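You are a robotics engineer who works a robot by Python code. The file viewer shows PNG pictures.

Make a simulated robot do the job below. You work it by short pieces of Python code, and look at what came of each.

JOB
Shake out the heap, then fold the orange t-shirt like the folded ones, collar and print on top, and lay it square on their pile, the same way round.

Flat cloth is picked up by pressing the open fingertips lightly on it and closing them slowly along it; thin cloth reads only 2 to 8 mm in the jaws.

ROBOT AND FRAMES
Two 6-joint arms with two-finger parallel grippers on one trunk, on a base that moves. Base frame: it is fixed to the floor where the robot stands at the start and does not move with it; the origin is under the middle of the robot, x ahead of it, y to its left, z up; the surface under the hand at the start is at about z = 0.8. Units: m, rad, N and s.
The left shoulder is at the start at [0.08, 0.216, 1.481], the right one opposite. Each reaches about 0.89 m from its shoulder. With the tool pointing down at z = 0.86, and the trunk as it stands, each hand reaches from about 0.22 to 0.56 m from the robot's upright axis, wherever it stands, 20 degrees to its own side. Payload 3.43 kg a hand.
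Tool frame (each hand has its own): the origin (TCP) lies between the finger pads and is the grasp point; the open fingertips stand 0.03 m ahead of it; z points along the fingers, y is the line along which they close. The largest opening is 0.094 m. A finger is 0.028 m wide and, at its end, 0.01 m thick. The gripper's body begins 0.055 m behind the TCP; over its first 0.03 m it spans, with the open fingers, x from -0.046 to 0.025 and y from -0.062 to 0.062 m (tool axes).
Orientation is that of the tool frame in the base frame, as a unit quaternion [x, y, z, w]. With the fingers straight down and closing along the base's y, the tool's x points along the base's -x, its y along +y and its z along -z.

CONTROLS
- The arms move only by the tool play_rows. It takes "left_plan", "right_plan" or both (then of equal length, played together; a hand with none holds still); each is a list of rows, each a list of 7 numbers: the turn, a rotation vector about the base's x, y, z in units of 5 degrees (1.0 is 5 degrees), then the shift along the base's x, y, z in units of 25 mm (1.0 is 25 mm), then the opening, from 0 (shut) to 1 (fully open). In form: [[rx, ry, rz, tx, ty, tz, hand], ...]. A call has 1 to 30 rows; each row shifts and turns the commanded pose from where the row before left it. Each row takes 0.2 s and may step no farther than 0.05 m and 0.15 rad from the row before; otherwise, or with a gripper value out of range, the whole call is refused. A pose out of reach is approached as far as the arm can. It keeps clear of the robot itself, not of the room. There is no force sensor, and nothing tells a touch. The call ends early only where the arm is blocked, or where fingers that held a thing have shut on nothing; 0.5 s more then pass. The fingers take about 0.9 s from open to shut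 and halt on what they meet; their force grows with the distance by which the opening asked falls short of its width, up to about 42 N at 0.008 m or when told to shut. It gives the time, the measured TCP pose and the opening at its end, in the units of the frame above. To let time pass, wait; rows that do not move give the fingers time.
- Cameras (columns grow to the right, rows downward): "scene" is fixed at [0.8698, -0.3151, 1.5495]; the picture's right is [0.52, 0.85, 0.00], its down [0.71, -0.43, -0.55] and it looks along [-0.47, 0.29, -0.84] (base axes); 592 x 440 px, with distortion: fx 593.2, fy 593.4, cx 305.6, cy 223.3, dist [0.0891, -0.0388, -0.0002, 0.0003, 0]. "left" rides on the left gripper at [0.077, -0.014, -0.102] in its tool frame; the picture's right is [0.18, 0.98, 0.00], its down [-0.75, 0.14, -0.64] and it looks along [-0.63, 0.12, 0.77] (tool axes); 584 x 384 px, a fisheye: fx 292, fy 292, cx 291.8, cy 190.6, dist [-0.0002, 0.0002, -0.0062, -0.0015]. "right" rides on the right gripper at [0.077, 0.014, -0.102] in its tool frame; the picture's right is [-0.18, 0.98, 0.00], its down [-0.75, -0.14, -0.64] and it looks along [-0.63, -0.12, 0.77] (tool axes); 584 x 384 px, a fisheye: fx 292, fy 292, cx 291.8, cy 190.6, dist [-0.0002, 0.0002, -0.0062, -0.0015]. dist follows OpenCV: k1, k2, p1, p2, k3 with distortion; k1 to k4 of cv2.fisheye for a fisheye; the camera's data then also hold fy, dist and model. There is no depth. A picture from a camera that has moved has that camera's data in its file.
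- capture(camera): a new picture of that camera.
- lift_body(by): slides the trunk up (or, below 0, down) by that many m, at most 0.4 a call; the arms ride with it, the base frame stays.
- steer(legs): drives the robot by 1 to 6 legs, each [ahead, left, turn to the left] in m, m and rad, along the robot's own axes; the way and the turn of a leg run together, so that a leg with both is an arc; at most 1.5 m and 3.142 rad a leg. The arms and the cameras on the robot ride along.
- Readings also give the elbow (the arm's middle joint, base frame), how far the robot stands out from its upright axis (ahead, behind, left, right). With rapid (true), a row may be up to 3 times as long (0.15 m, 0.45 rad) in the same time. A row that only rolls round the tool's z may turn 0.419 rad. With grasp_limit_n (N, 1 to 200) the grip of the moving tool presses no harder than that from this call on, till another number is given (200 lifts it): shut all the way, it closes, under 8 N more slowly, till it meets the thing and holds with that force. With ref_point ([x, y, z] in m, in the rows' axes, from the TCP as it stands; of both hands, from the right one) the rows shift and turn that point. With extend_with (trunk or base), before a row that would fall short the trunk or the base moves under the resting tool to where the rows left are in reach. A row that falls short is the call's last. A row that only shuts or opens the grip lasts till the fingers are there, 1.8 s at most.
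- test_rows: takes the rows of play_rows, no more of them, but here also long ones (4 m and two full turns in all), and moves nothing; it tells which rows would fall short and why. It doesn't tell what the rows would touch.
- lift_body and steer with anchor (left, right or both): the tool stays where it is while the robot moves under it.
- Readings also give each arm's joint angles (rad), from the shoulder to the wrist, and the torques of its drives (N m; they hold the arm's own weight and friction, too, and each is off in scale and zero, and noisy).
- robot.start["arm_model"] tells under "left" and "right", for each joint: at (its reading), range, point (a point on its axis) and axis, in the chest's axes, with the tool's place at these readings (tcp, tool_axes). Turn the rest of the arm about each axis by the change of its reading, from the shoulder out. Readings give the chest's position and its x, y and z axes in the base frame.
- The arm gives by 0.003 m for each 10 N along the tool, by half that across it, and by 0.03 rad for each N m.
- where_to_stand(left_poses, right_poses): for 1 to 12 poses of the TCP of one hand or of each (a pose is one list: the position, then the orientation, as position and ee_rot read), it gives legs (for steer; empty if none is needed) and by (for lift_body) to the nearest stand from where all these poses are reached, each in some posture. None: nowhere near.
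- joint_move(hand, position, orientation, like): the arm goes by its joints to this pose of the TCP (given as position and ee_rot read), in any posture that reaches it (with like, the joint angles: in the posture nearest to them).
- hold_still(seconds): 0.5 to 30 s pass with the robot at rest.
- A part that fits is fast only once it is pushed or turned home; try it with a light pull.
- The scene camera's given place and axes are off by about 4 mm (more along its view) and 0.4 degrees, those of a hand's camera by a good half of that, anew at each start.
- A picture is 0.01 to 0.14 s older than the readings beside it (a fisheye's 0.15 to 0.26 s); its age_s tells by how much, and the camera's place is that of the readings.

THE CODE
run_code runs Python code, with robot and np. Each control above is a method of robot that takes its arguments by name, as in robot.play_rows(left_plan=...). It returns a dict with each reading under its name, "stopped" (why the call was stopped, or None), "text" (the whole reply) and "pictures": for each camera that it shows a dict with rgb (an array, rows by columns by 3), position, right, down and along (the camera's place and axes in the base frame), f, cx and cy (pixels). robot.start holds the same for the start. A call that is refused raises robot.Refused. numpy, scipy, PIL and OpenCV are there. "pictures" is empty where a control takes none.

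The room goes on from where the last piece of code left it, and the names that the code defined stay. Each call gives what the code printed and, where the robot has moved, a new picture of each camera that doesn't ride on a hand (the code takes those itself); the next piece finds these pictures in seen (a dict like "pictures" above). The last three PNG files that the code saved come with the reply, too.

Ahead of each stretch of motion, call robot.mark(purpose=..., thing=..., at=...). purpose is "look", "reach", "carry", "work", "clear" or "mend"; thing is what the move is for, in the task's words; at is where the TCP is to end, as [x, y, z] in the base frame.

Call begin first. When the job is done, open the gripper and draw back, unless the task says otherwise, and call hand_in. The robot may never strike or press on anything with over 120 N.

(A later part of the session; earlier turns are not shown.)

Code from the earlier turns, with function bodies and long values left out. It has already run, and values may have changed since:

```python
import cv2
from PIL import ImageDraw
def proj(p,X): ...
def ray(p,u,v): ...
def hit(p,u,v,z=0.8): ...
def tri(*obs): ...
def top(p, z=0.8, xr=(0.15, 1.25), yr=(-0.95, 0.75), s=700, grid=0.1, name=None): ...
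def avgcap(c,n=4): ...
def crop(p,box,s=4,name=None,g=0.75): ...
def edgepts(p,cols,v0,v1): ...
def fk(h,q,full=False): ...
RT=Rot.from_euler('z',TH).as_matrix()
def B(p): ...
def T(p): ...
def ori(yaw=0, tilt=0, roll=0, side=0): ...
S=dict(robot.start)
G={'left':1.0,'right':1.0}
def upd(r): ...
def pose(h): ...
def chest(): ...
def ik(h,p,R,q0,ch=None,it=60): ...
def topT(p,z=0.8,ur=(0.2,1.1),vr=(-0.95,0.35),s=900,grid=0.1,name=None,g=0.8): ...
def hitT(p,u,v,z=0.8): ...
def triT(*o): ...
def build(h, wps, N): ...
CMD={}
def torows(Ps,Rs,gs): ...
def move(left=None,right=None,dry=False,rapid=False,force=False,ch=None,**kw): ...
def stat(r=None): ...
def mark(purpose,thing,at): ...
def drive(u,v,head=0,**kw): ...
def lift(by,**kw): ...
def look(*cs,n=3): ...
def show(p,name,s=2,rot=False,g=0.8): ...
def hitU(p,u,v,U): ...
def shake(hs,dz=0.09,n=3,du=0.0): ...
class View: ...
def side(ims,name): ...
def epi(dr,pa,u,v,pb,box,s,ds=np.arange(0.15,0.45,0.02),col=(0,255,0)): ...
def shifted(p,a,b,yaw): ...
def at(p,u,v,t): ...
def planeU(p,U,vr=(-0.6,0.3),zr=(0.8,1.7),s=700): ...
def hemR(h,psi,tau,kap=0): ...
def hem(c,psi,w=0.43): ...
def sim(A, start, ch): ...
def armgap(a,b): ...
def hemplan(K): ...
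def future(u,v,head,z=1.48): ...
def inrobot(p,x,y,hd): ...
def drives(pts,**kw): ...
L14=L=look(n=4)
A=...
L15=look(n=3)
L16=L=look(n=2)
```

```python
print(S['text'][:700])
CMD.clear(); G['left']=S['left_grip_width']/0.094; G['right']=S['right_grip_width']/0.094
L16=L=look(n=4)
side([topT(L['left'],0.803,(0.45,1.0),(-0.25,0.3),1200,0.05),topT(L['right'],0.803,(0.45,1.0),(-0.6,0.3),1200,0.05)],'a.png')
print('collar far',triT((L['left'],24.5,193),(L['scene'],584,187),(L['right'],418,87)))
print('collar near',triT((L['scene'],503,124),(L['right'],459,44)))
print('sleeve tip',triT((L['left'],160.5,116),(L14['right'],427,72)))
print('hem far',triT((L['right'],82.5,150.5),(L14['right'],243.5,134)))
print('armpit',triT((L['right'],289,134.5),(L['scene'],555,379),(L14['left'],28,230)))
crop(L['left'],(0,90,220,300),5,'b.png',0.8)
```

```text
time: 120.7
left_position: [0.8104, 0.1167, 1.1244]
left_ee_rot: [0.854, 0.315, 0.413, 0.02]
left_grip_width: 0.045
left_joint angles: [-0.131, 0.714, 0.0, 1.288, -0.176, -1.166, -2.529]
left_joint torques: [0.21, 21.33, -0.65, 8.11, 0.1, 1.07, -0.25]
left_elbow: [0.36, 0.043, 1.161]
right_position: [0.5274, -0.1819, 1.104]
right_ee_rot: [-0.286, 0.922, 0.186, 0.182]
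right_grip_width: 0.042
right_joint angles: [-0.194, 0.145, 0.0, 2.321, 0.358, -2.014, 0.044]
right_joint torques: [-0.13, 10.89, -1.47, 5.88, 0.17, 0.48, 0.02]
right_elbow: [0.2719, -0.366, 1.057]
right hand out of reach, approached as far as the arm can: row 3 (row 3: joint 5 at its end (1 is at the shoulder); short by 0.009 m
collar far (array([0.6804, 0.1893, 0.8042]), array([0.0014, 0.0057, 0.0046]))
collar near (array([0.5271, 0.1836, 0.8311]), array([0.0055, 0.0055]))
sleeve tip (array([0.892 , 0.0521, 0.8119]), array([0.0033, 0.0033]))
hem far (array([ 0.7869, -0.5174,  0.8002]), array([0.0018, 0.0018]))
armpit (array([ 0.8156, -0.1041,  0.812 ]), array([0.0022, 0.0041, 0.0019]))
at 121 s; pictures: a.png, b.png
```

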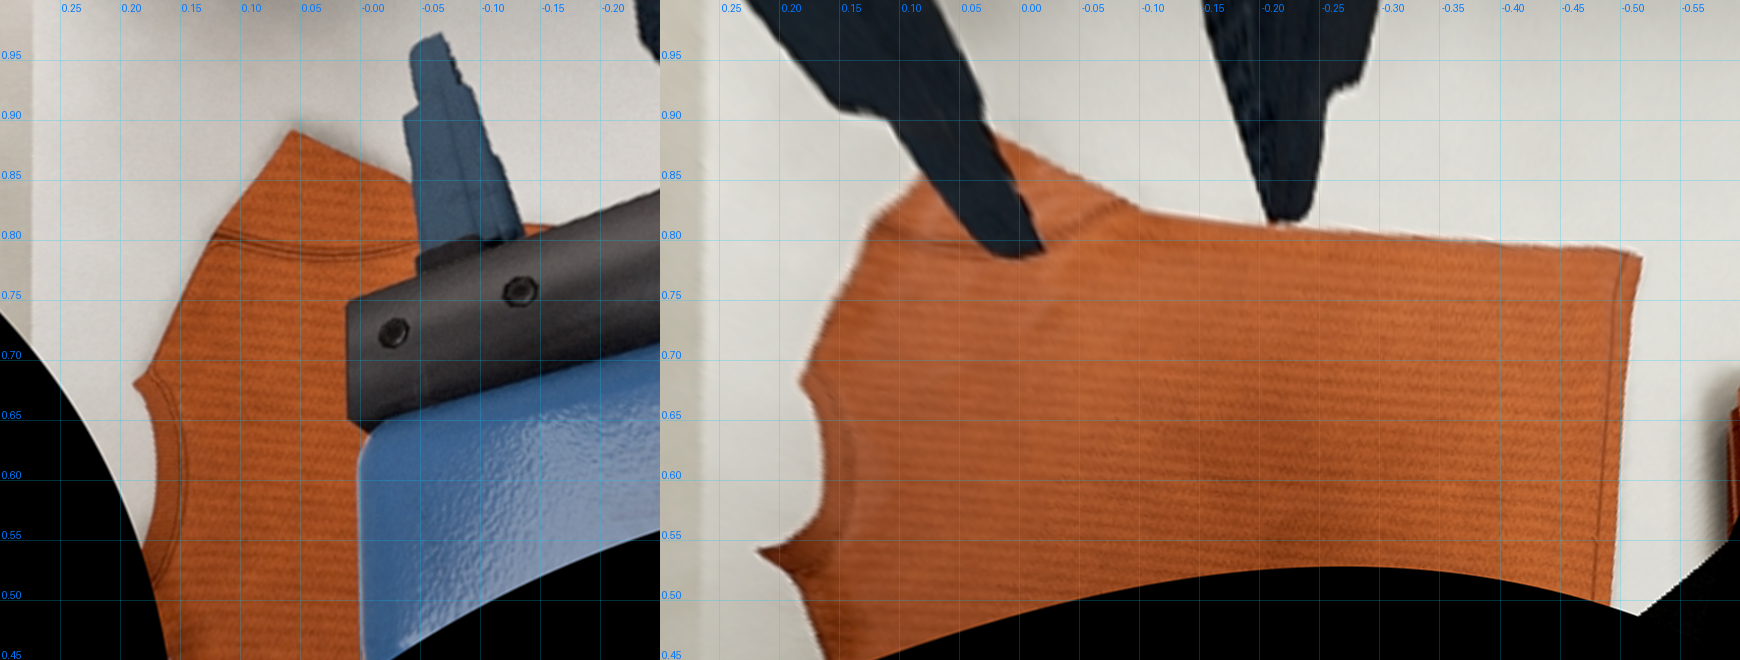

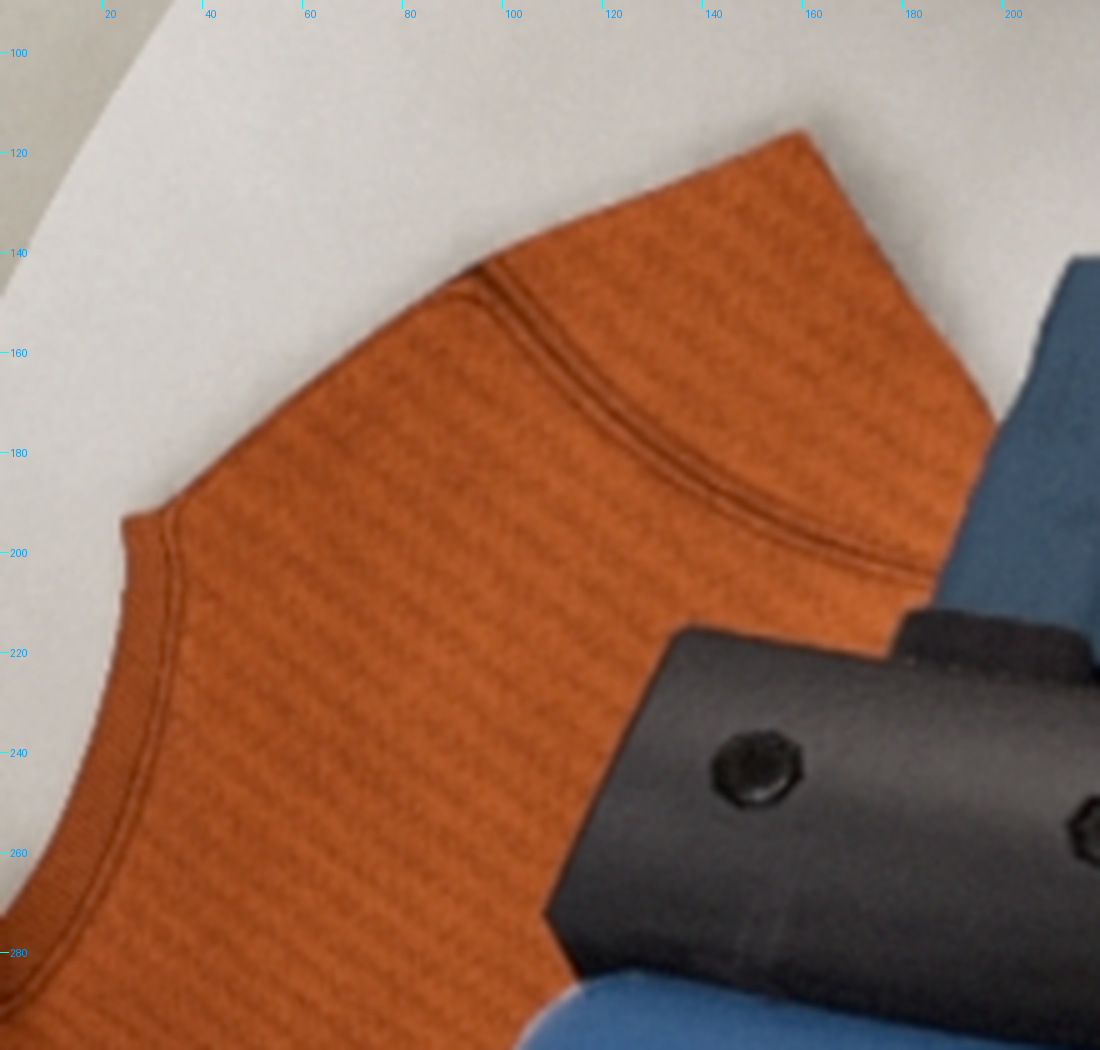

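```python
def move(left=None,right=None,dry=False,force=False,ch=None,**kw):
    W={h:w for h,w in(('left',left),('right',right)) if w}
    N=int(max(x[0] for w in W.values() for x in w)); plans={};ok=True;tr={};arms={}
    for h,w in W.items():
        Ps,Rs,gs=build(h,w,N); tr[h]=(Ps,Rs,gs)
        rows=torows(Ps,Rs,gs);plans[h+'_plan']=rows;a=np.array(rows)
        ms=np.linalg.norm(a[:,3:6],axis=1).max()*.025; mr=np.radians(np.linalg.norm(a[:,:3],axis=1).max()*5)
        q=S[h+'_joint angles'];we=0;wi=0;ez=9;m5=0;arms[h]=[]
        for i in range(1,N+1):
            q,e,er,pts=ik(h,Ps[i],Rs[i],q,ch,150); e+=0.2*er
            if e>we: we,wi=e,i
            ez=min(ez,pts[3][2]);m5=max(m5,abs(q[5]));arms[h].append(np.array([pts[1],pts[3],pts[5],Ps[i]]))
        if ms>0.0499 or mr>0.1499 or we>0.001: ok=False
        print(h,'N',N,'step %.3f rot %.3f ikerr %.4f@%d elbowz %.2f q5 %.2f'%(ms,mr,we,wi,ez,m5),'q',np.round(q,2))
    if len(tr)==2: print('arm gap %.3f'%min(armgap(a,b) for a,b in zip(arms['left'],arms['right'])))
    if dry: return plans
    if not ok and not force: raise Exception('plan not ok')
    short=False
    for i in range(0,N,30):
        r=upd(robot.play_rows(**{k:v[i:i+30] for k,v in plans.items()},**kw))
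        short=bool(r['stopped']) or 'out of reach' in r['text']
        if short: break
    for h in tr:
        G[h]=float(tr[h][2][-1]); CMD[h]=(tr[h][0][-1],tr[h][1][-1])
        if short: CMD.pop(h)
    stat(r)
    if short: print(r['text'][-500:]); raise Exception('ended early')
    return r
mark('reach','near sleeve and hem corner of the orange t-shirt',[0.36,0.01,0.88])
A=dict(left=[(7,[0.65,-0.02,1.05],ori(0,30,-105)),(13,[0.46,0.005,0.955],ori(0,13,-57)),(20,[0.355,0.008,0.88],ori(0,0,0),0.62)],
       right=[(4,[0.465,-0.33,1.04],ori(0,24,28,15)),(10,[0.40,-0.42,0.96],ori(0,15,52)),(20,[0.343,-0.456,0.88],ori(0,0,84),0.48)])
move(**A)
L17=L=look(n=2)
show(L['left'],'b.png',g=0.8);show(L['right'],'c.png',g=0.8)
```

```text
left N 20 step 0.040 rot 0.148 ikerr 0.0000@10 elbowz 1.05 q5 1.81 q [ 0.04 -0.27  0.    2.06  0.   -1.79 -0.04]
right N 20 step 0.026 rot 0.097 ikerr 0.0000@7 elbowz 1.05 q5 1.96 q [ 0.09 -0.3   0.    2.09 -0.   -1.79 -1.56]
arm gap 0.273
left [0.3551 0.0086 0.8801] z [-0.   -0.01 -1.  ] y [-0.    1.   -0.01] grip 0.057
right [ 0.3428 -0.4553  0.8799] z [-0.  0. -1.] y [-0.99  0.1   0.  ] grip 0.045
t 125.3 chest [ 0.018 -0.218  1.41 ]
at 125 s; pictures: scene, b.png, c.png
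```

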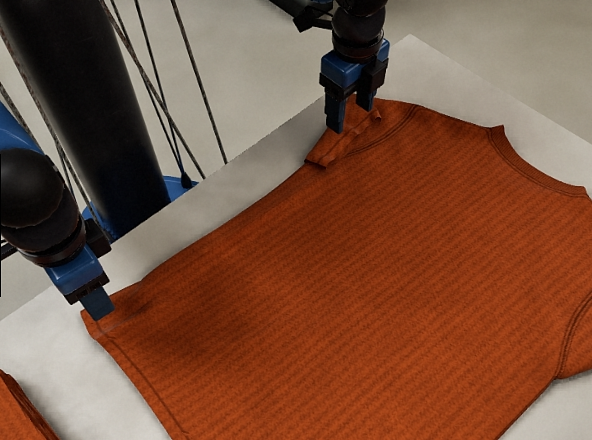

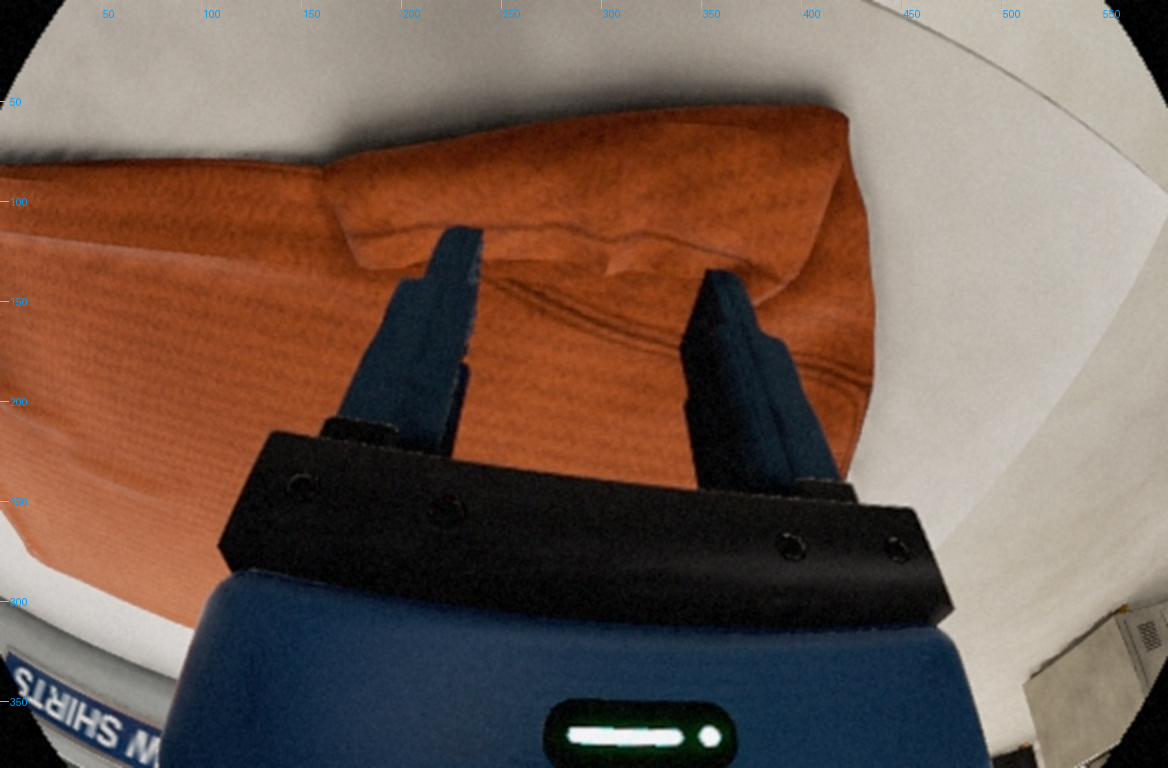

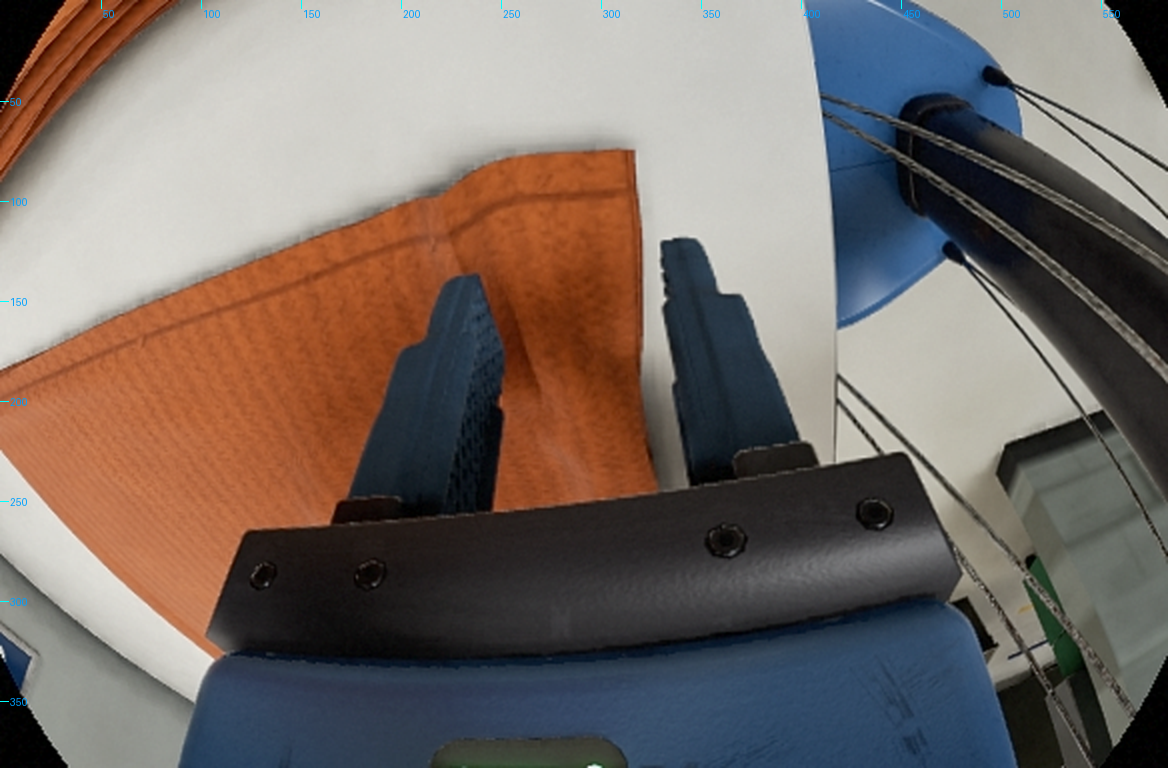

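```python
L17=L=look(n=4)
def tips(h,p,box,s,dr,ps=None,w=None):
    pp,R=ps or pose(h); w=(w or S[h+'_grip_width'])/2
    for sy in(-1,1):
        c=[pp+R@np.array([x,sy*y,0.03]) for x,y in[(-.014,w),(.014,w),(.014,w+.01),(-.014,w+.01),(-.014,w)]]
        u,v=proj(p,np.array(c)@RT.T); dr.line([((a+.5-box[0])*s,(b+.5-box[1])*s) for a,b in zip(u,v)],fill=(0,255,0))
ims=[]
for h,box in(('left',(300,70,400,170)),('right',(60,260,160,360))):
    im=crop(L['scene'],box,7,None,0.5);tips(h,L['scene'],box,7,ImageDraw.Draw(im));ims.append(im)
side(ims,'a.png')
print('corner',triT((L['right'],316.5,74.5),(L['scene'],80.5,311.5)))
print('slv bottom',triT((L['left'],179,133),(L15['scene'],325.5,167.5)))
print('slv notch',triT((L['left'],303,137),(L15['scene'],357.5,134)))
print('slv foldtip',triT((L['left'],421,55),(L15['scene'],352,94)))
print('shoulder',triT((L['left'],434,191),(L15['scene'],415,104.5)))
print('hem far',triT((L['left'],17,278),(L16['right'],82.5,150.5),(L14['right'],243.5,134)))
topT(L['left'],0.815,(0.26,0.46),(-0.12,0.18),3000,0.02,'b.png');topT(L['right'],0.807,(0.26,0.46),(-0.55,-0.3),3000,0.02,'c.png')
```

```text
corner (array([ 0.3219, -0.4765,  0.8103]), array([0., 0.]))
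slv bottom (array([ 0.3798, -0.0662,  0.8155]), array([0.0016, 0.0016]))
slv notch (array([0.3679, 0.0175, 0.8188]), array([0.0002, 0.0002]))
slv foldtip (array([0.2981, 0.0759, 0.8171]), array([0.0015, 0.0015]))
shoulder (array([0.3916, 0.1307, 0.8199]), array([0.0019, 0.0019]))
hem far (array([ 0.7948, -0.519 ,  0.7935]), array([0.0009, 0.0027, 0.002 ]))
at 125 s; pictures: a.png, b.png, c.png
```

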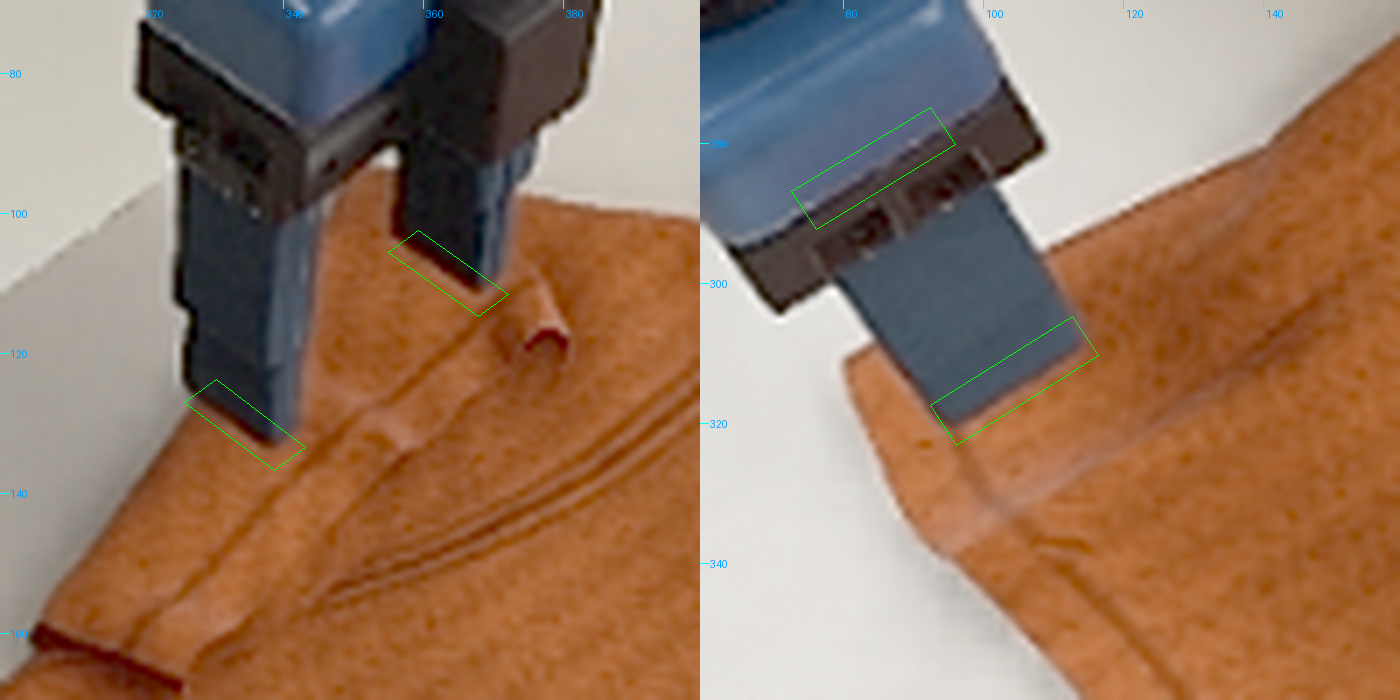

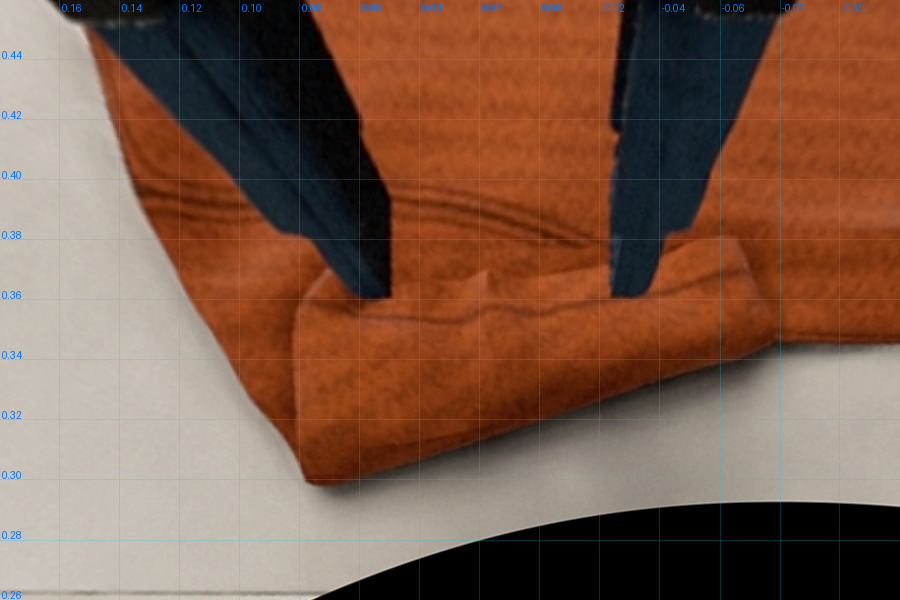

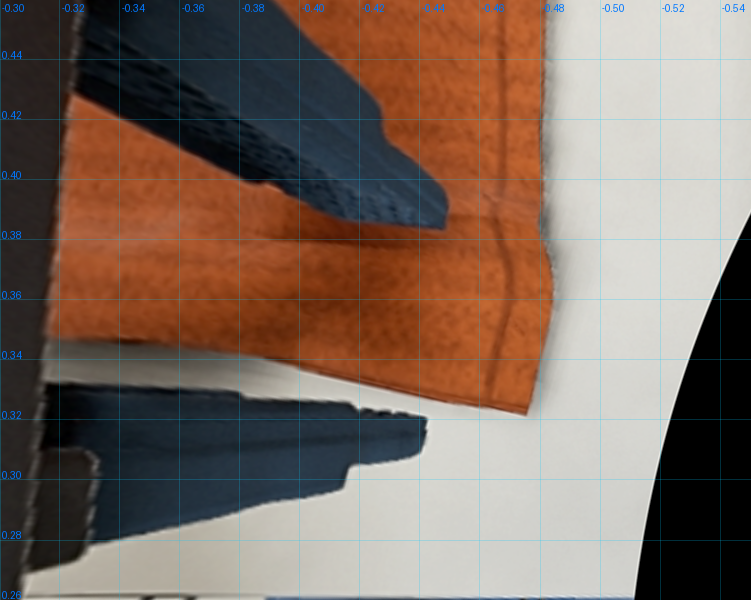

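```python
tq0={h:np.array(S[h+'_joint torques']) for h in('left','right')}
move(left=[(4,[0.352,0.013,0.843],ori(0,0,5),0.48)],right=[(4,[0.340,-0.452,0.832],ori(0,5,82),0.48)])
for h in tq0: print(h,(np.array(S[h+'_joint torques'])-tq0[h]).round(2),(pose(h)[0]-CMD[h][0]).round(4))
L18=L=look('left','right',n=2)
side([crop(L['left'],(150,40,450,260),2.6,None,0.7),crop(L['right'],(150,40,450,260),2.6,None,0.7)],'a.png')
```

```text
left N 4 step 0.009 rot 0.022 ikerr 0.0002@1 elbowz 1.05 q5 1.76 q [ 0.06 -0.28  0.    1.96 -0.   -1.68  0.03]
right N 4 step 0.012 rot 0.023 ikerr 0.0000@1 elbowz 1.05 q5 1.72 q [ 0.08 -0.36  0.    1.98  0.01 -1.53 -1.51]
arm gap 0.421
left [0.3525 0.0133 0.8443] z [ 0. -0. -1.] y [-0.08  1.   -0.  ] grip 0.0452
right [ 0.3392 -0.4518  0.8321] z [ 0.08 -0.   -1.  ] y [-0.99  0.13 -0.08] grip 0.045
t 127.1 chest [ 0.017 -0.218  1.41 ]
left [-0.09 -0.03  0.   -0.23 -0.08  0.1   0.13] [0.0005 0.0003 0.0013]
right [-0.25 -1.06  0.12 -0.46  0.12  0.21 -0.04] [-0.0008  0.0002  0.0001]
at 127 s; pictures: scene, a.png
```

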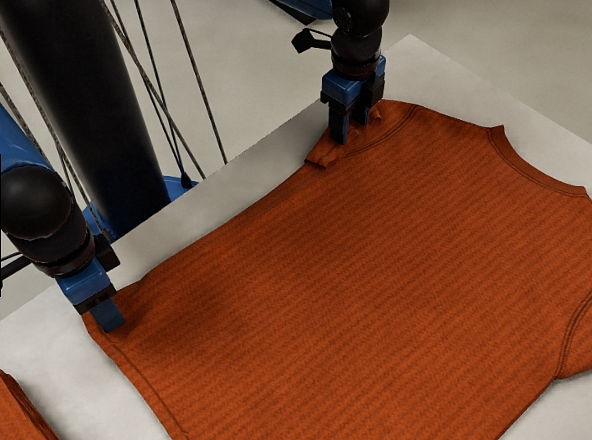

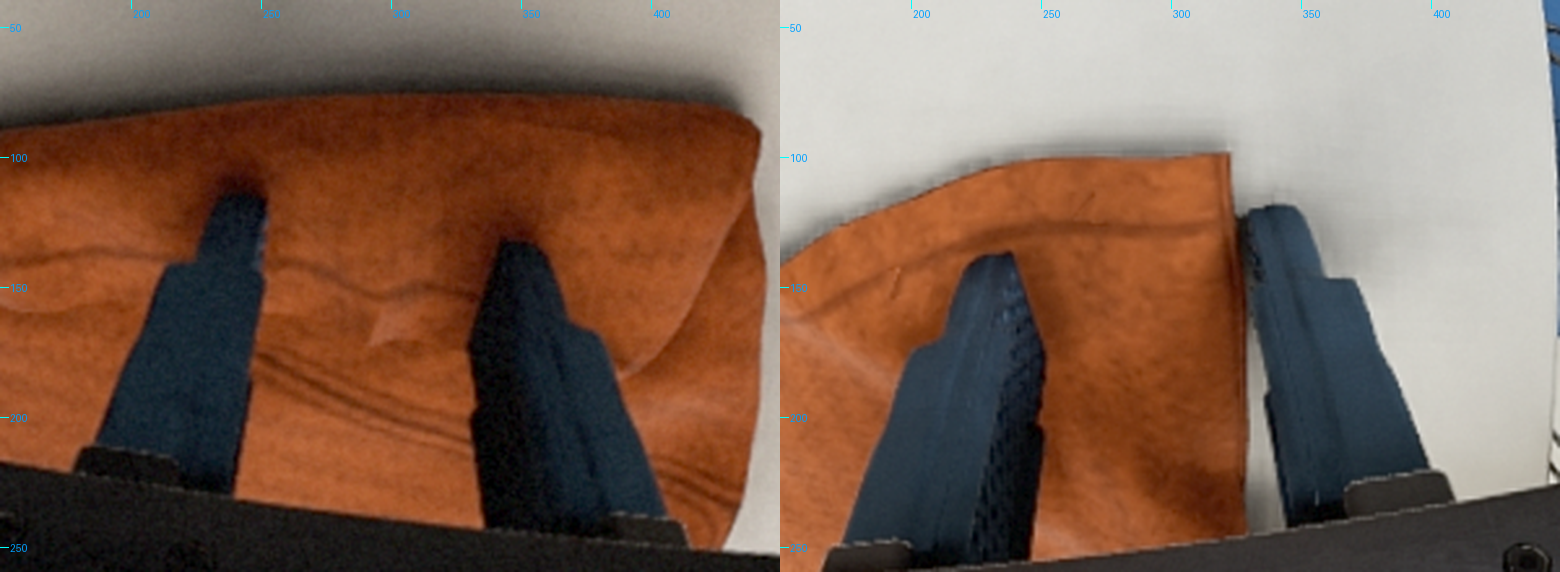

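```python
print(triT((L17['right'],316.8,74.5),(L18['right'],322.3,98.3)))
print(triT((L17['right'],70,170),(L18['right'],0,0))[1] if 0 else '')
print(triT((L17['left'],303,137),(L18['left'],291.5,173)),triT((L17['left'],179,133),(L18['left'],145,157)))
# dense check of the flat cloth's height with the right camera's two views
def ncc_z(pa,pb,c,zs,r=0.02):
    g=np.arange(-r,r,0.0007);out=[]
    for z in zs:
        X=np.stack(np.broadcast_arrays(c[0]+g[:,None],c[1]+g[None,:],z),-1)@RT.T;a=[]
        for p in(pa,pb):
            u,v=proj(p,X);im=cv2.remap(p['rgb'].astype('f4').sum(2),u.astype('f4'),v.astype('f4'),cv2.INTER_CUBIC)
            im=cv2.GaussianBlur(im,(0,0),1)-cv2.GaussianBlur(im,(0,0),6);a.append(im/np.linalg.norm(im))
        out.append((a[0]*a[1]).sum())
    i=int(np.argmax(out));return round(zs[i],4),round(float(out[i]),2)
for c in[(0.42,-0.465),(0.46,-0.47),(0.50,-0.475),(0.45,-0.43)]: print(c,ncc_z(L17['right'],L18['right'],c,np.arange(0.78,0.83,0.0005)))
```

```text
(array([ 0.3212, -0.4715,  0.7967]), array([0.0006, 0.0006]))

(array([0.3657, 0.0167, 0.8233]), array([0.0003, 0.0003])) (array([ 0.3748, -0.0623,  0.825 ]), array([0.0008, 0.0008]))
(0.42, -0.465) (np.float64(0.7945), 0.7)
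(0.46, -0.47) (np.float64(0.8055), 0.86)
(0.5, -0.475) (np.float64(0.803), 0.89)
(0.45, -0.43) (np.float64(0.8055), 0.9)
at 127 s; pictures: none, as the robot has not moved
```

```python
move(left=[(1,[0.352,0.013,0.842],None,0.48),(7,[0.352,0.013,0.842],None,0.0),(9,None,None,0.0)],
     right=[(1,[0.340,-0.452,0.828],None,0.48),(2,[0.340,-0.452,0.828]),(8,[0.352,-0.4537,0.829]),(7,None,None,0.0),(9,None,None,0.0)])
for h in tq0: print(h,(np.array(S[h+'_joint torques'])-tq0[h]).round(2),(pose(h)[0]-CMD[h][0]).round(4))
L19=L=look('left','right',n=2)
side([crop(L['left'],(150,40,450,260),2.6,None,0.7),crop(L['right'],(150,40,450,260),2.6,None,0.7)],'a.png')
```

```text
left N 9 step 0.001 rot 0.000 ikerr 0.0000@1 elbowz 1.05 q5 1.67 q [ 0.06 -0.28  0.    1.95 -0.   -1.67  0.03]
right N 9 step 0.004 rot 0.000 ikerr 0.0000@1 elbowz 1.06 q5 1.53 q [ 0.08 -0.33  0.    1.94  0.01 -1.53 -1.52]
arm gap 0.421
left [0.3524 0.0144 0.8429] z [-0.   -0.01 -1.  ] y [-0.08  1.   -0.01] grip 0.002
right [ 0.3514 -0.453   0.8313] z [ 0.09 -0.   -1.  ] y [-0.99  0.13 -0.09] grip 0.004
t 129.8 chest [ 0.017 -0.218  1.41 ]
left [ 0.15 -0.98 -0.91  0.02 -0.05 -0.02 -0.01] [0.0004 0.0014 0.0009]
right [-0.08 -0.96  0.27 -2.16  0.01  0.27 -0.06] [-0.0006  0.0007  0.0023]
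at 130 s; pictures: scene, a.png
```

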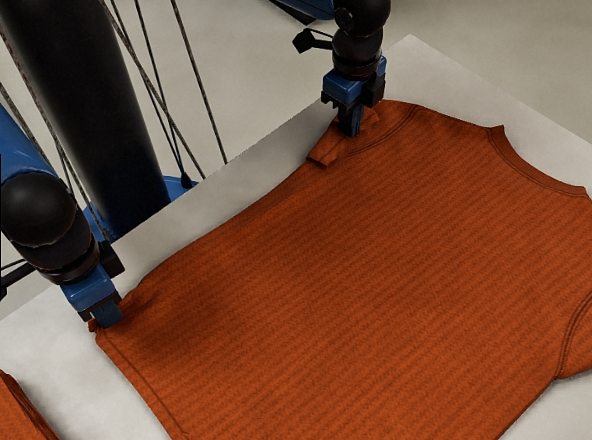

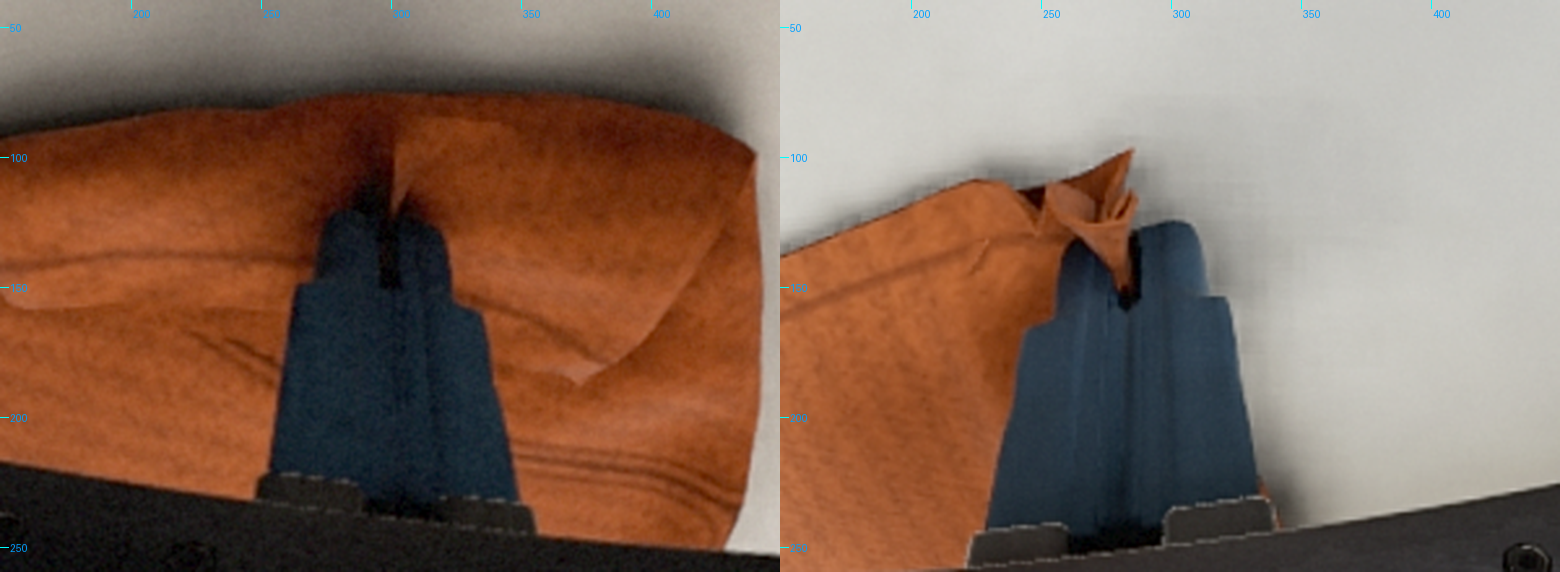

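```python
mark('work','fold the near side of the orange t-shirt',[0.60,-0.027,0.86])
move(left=[(3,[0.372,0.012,0.89],ori(0,0,0)),(6,[0.425,0.005,0.93],ori(0,0,-10))],
     right=[(3,[0.357,-0.455,0.853]),(6,[0.382,-0.457,0.874],ori(0,2,84))])
L20=L=look(n=1)
side([crop(L['left'],(50,0,550,300),1.6,None,0.7),crop(L['right'],(50,0,550,300),1.6,None,0.7)],'a.png')
```

```text
left N 6 step 0.025 rot 0.058 ikerr 0.0000@6 elbowz 1.05 q5 1.97 q [ 0.02 -0.04  0.    2.01 -0.   -1.97 -0.2 ]
right N 6 step 0.013 rot 0.010 ikerr 0.0002@5 elbowz 1.05 q5 1.75 q [ 0.08 -0.21  0.    1.99  0.   -1.75 -1.55]
arm gap 0.421
left [0.426  0.006  0.9308] z [-0.   -0.01 -1.  ] y [ 0.17  0.99 -0.01] grip 0.002
right [ 0.3825 -0.456   0.873 ] z [ 0.03  0.   -1.  ] y [-0.99  0.11 -0.03] grip 0.0037
t 132.1 chest [ 0.018 -0.218  1.41 ]
at 133 s; pictures: scene, a.png
```

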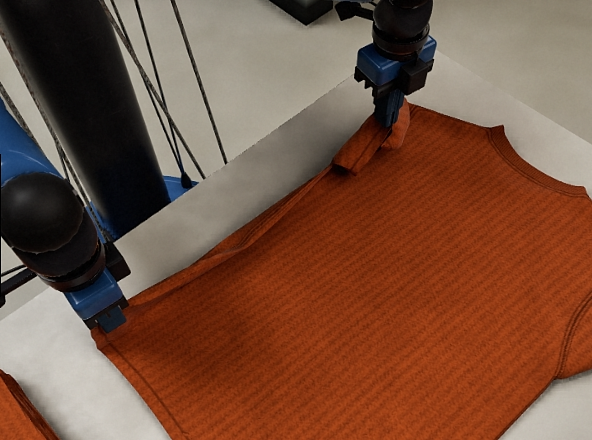

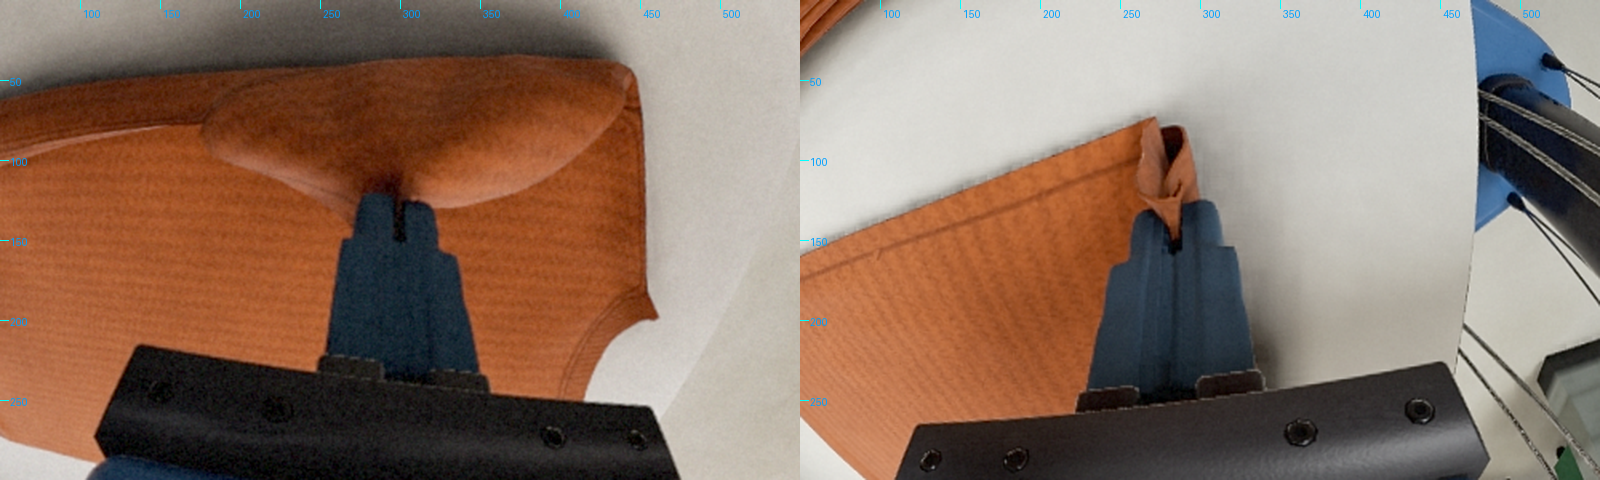

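```python
move(left=[(3,[0.50,-0.006,0.935],ori(0,0,-20)),(7,[0.575,-0.022,0.905],ori(0,0,-32)),(9,[0.598,-0.027,0.875],ori(0,0,-36))],
     right=[(3,[0.418,-0.459,0.883],ori(0,-3,85)),(7,[0.463,-0.462,0.868],ori(0,-10,86)),(9,[0.478,-0.463,0.854],ori(0,-12,86))])
L21=L=look(n=2)
def shirtline(im,ur,vr,s,bs,O=(0.553,-0.496),k=0.0735,off=(0,0)):
    dr=ImageDraw.Draw(im)
    for b in bs:
        dr.line([((vr[1]-v-off[1])*s,(ur[1]-(O[0]+k*(v-O[1])+b+off[0]))*s) for v in(-0.55,0.25)],fill=(0,255,0))
    return im
ur,vr,s=(0.22,0.9),(-0.6,0.3),1400
shirtline(topT(L['scene'],0.81,ur,vr,s,0.05),ur,vr,s,(-0.137,0,0.137)).save('b.png')
side([crop(L['left'],(50,0,550,300),1.6,None,0.7),crop(L['right'],(50,0,550,300),1.6,None,0.7)],'a.png')
```

```text
left N 9 step 0.027 rot 0.058 ikerr 0.0000@9 elbowz 1.05 q5 1.97 q [-0.05  0.42  0.    1.22 -0.   -1.64 -0.58]
right N 9 step 0.013 rot 0.031 ikerr 0.0000@7 elbowz 1.05 q5 1.91 q [ 0.07  0.19  0.    1.48 -0.02 -1.87 -1.57]
arm gap 0.431
left [ 0.599  -0.0263  0.8752] z [-0.01 -0.   -1.  ] y [ 0.59  0.81 -0.01] grip 0.002
right [ 0.4795 -0.4623  0.8536] z [-0.21  0.01 -0.98] y [-0.98  0.07  0.21] grip 0.0037
t 134.8 chest [ 0.019 -0.218  1.41 ]
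at 135 s; pictures: scene, b.png, a.png
```

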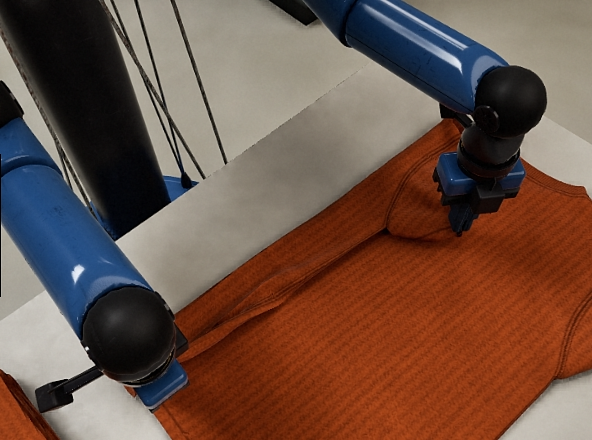

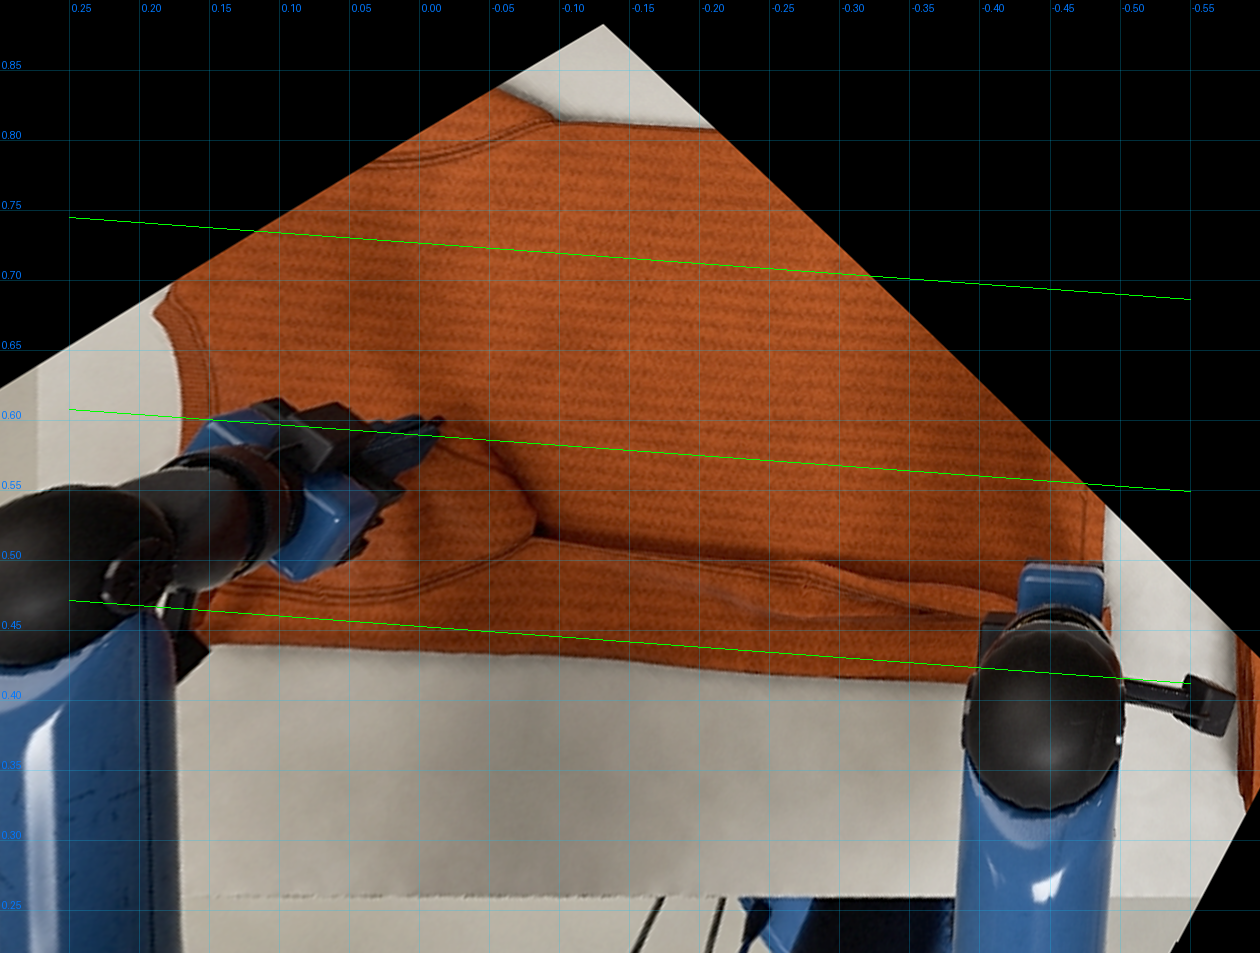

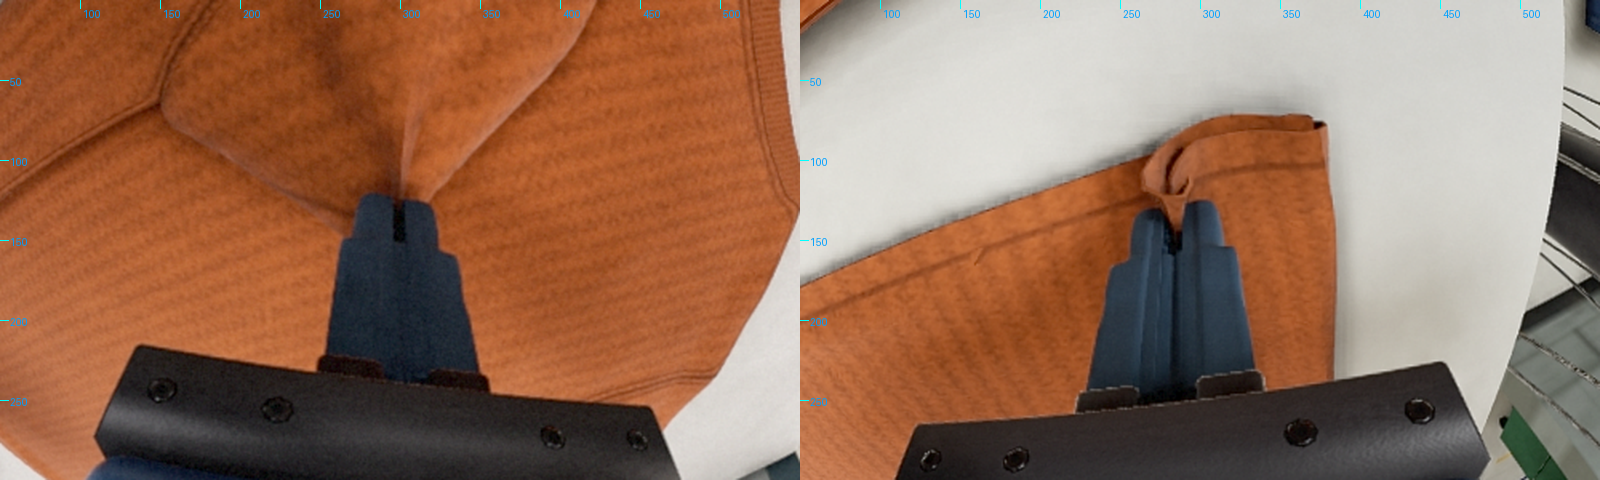

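```python
L21=L=look(n=4)
crop(L['scene'],(360,110,540,280),6,'a.png',0.55)
show(L['left'],'b.png',g=0.7);show(L['right'],'c.png',g=0.7)
```

```text
at 135 s; pictures: a.png, b.png, c.png
```

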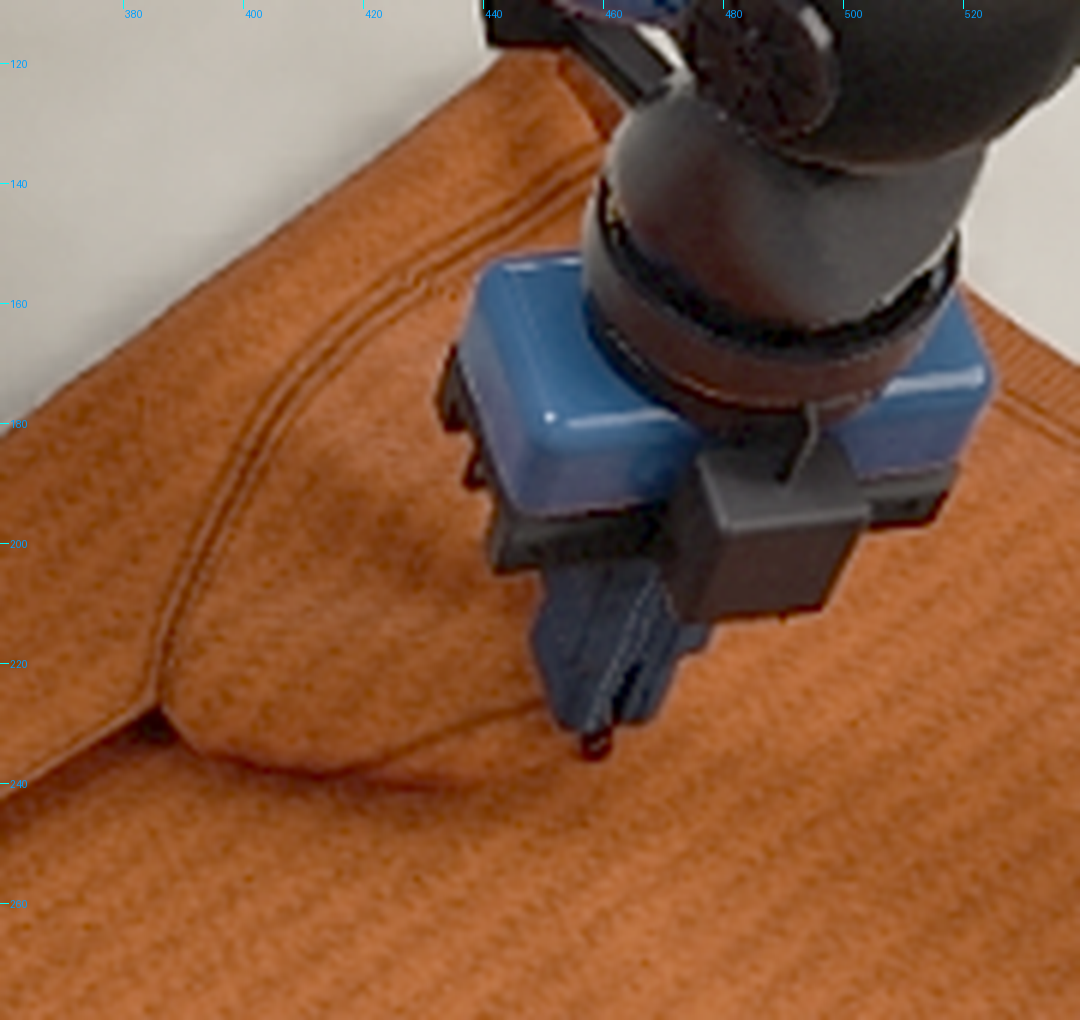

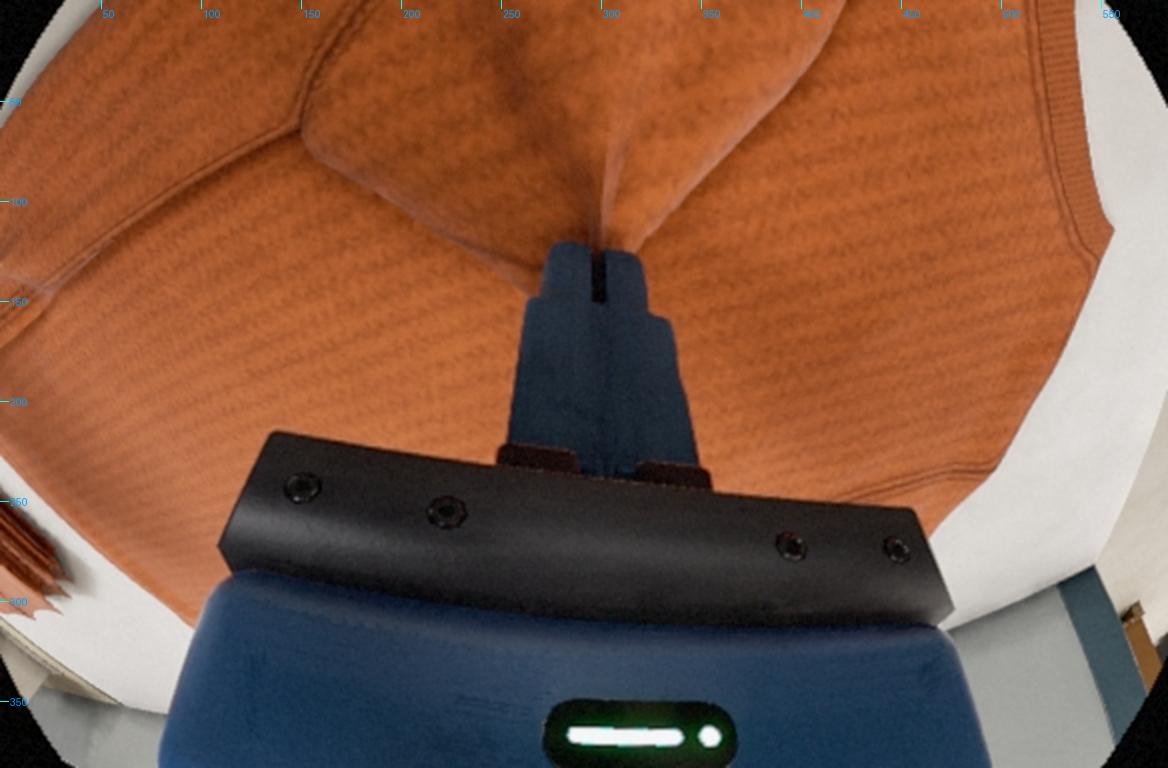

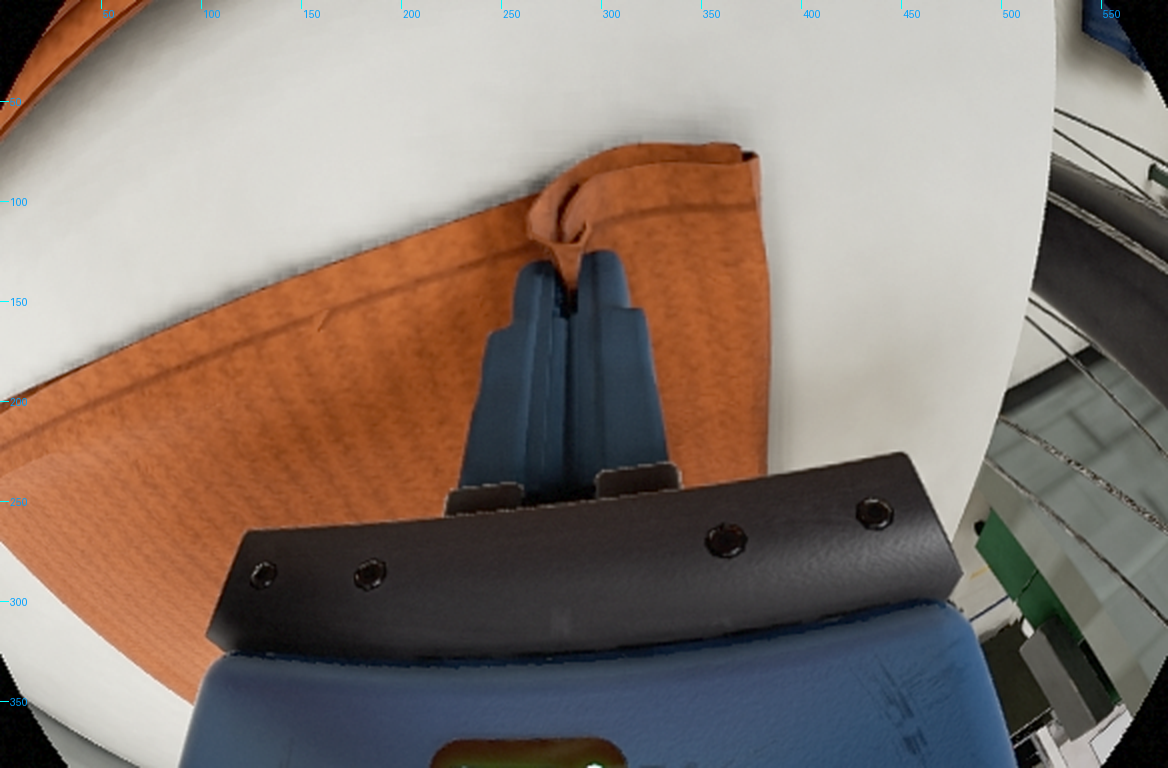

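```python
def bof(X): return round(float((X[0]-(0.553+0.0735*(X[1]+0.496)))/1.0027),4)
for px in[(379,80),(382,130),(385,180),(383,230)]:
    X=hitT(L['right'],*px,0.81);print(X,bof(X))
move(left=[(3,[0.622,-0.043,0.862],ori(0,0,-38))],right=[(3,[0.492,-0.464,0.848])])
L22=L=look(n=2)
shirtline(topT(L['scene'],0.814,ur,vr,s,0.05),ur,vr,s,(-0.137,0,0.137)).save('b.png')
show(L['right'],'c.png',g=0.7)
```

```text
[ 0.4136 -0.4782  0.81  ] -0.1403
[ 0.4151 -0.4448  0.81  ] -0.1413
[ 0.4155 -0.4038  0.81  ] -0.1439
[ 0.4191 -0.3508  0.81  ] -0.1442
left N 3 step 0.011 rot 0.012 ikerr 0.0000@3 elbowz 1.10 q5 1.61 q [-0.08  0.51  0.    1.04 -0.   -1.55 -0.59]
right N 3 step 0.005 rot 0.000 ikerr 0.0001@3 elbowz 1.06 q5 1.86 q [ 0.07  0.23  0.    1.4  -0.01 -1.84 -1.57]
arm gap 0.427
left [ 0.6228 -0.0421  0.8632] z [-0.01 -0.01 -1.  ] y [ 0.62  0.79 -0.01] grip 0.002
right [ 0.4926 -0.4632  0.8472] z [-0.21  0.   -0.98] y [-0.97  0.07  0.21] grip 0.0037
t 136.3 chest [ 0.018 -0.218  1.41 ]
at 136 s; pictures: scene, b.png, c.png
```

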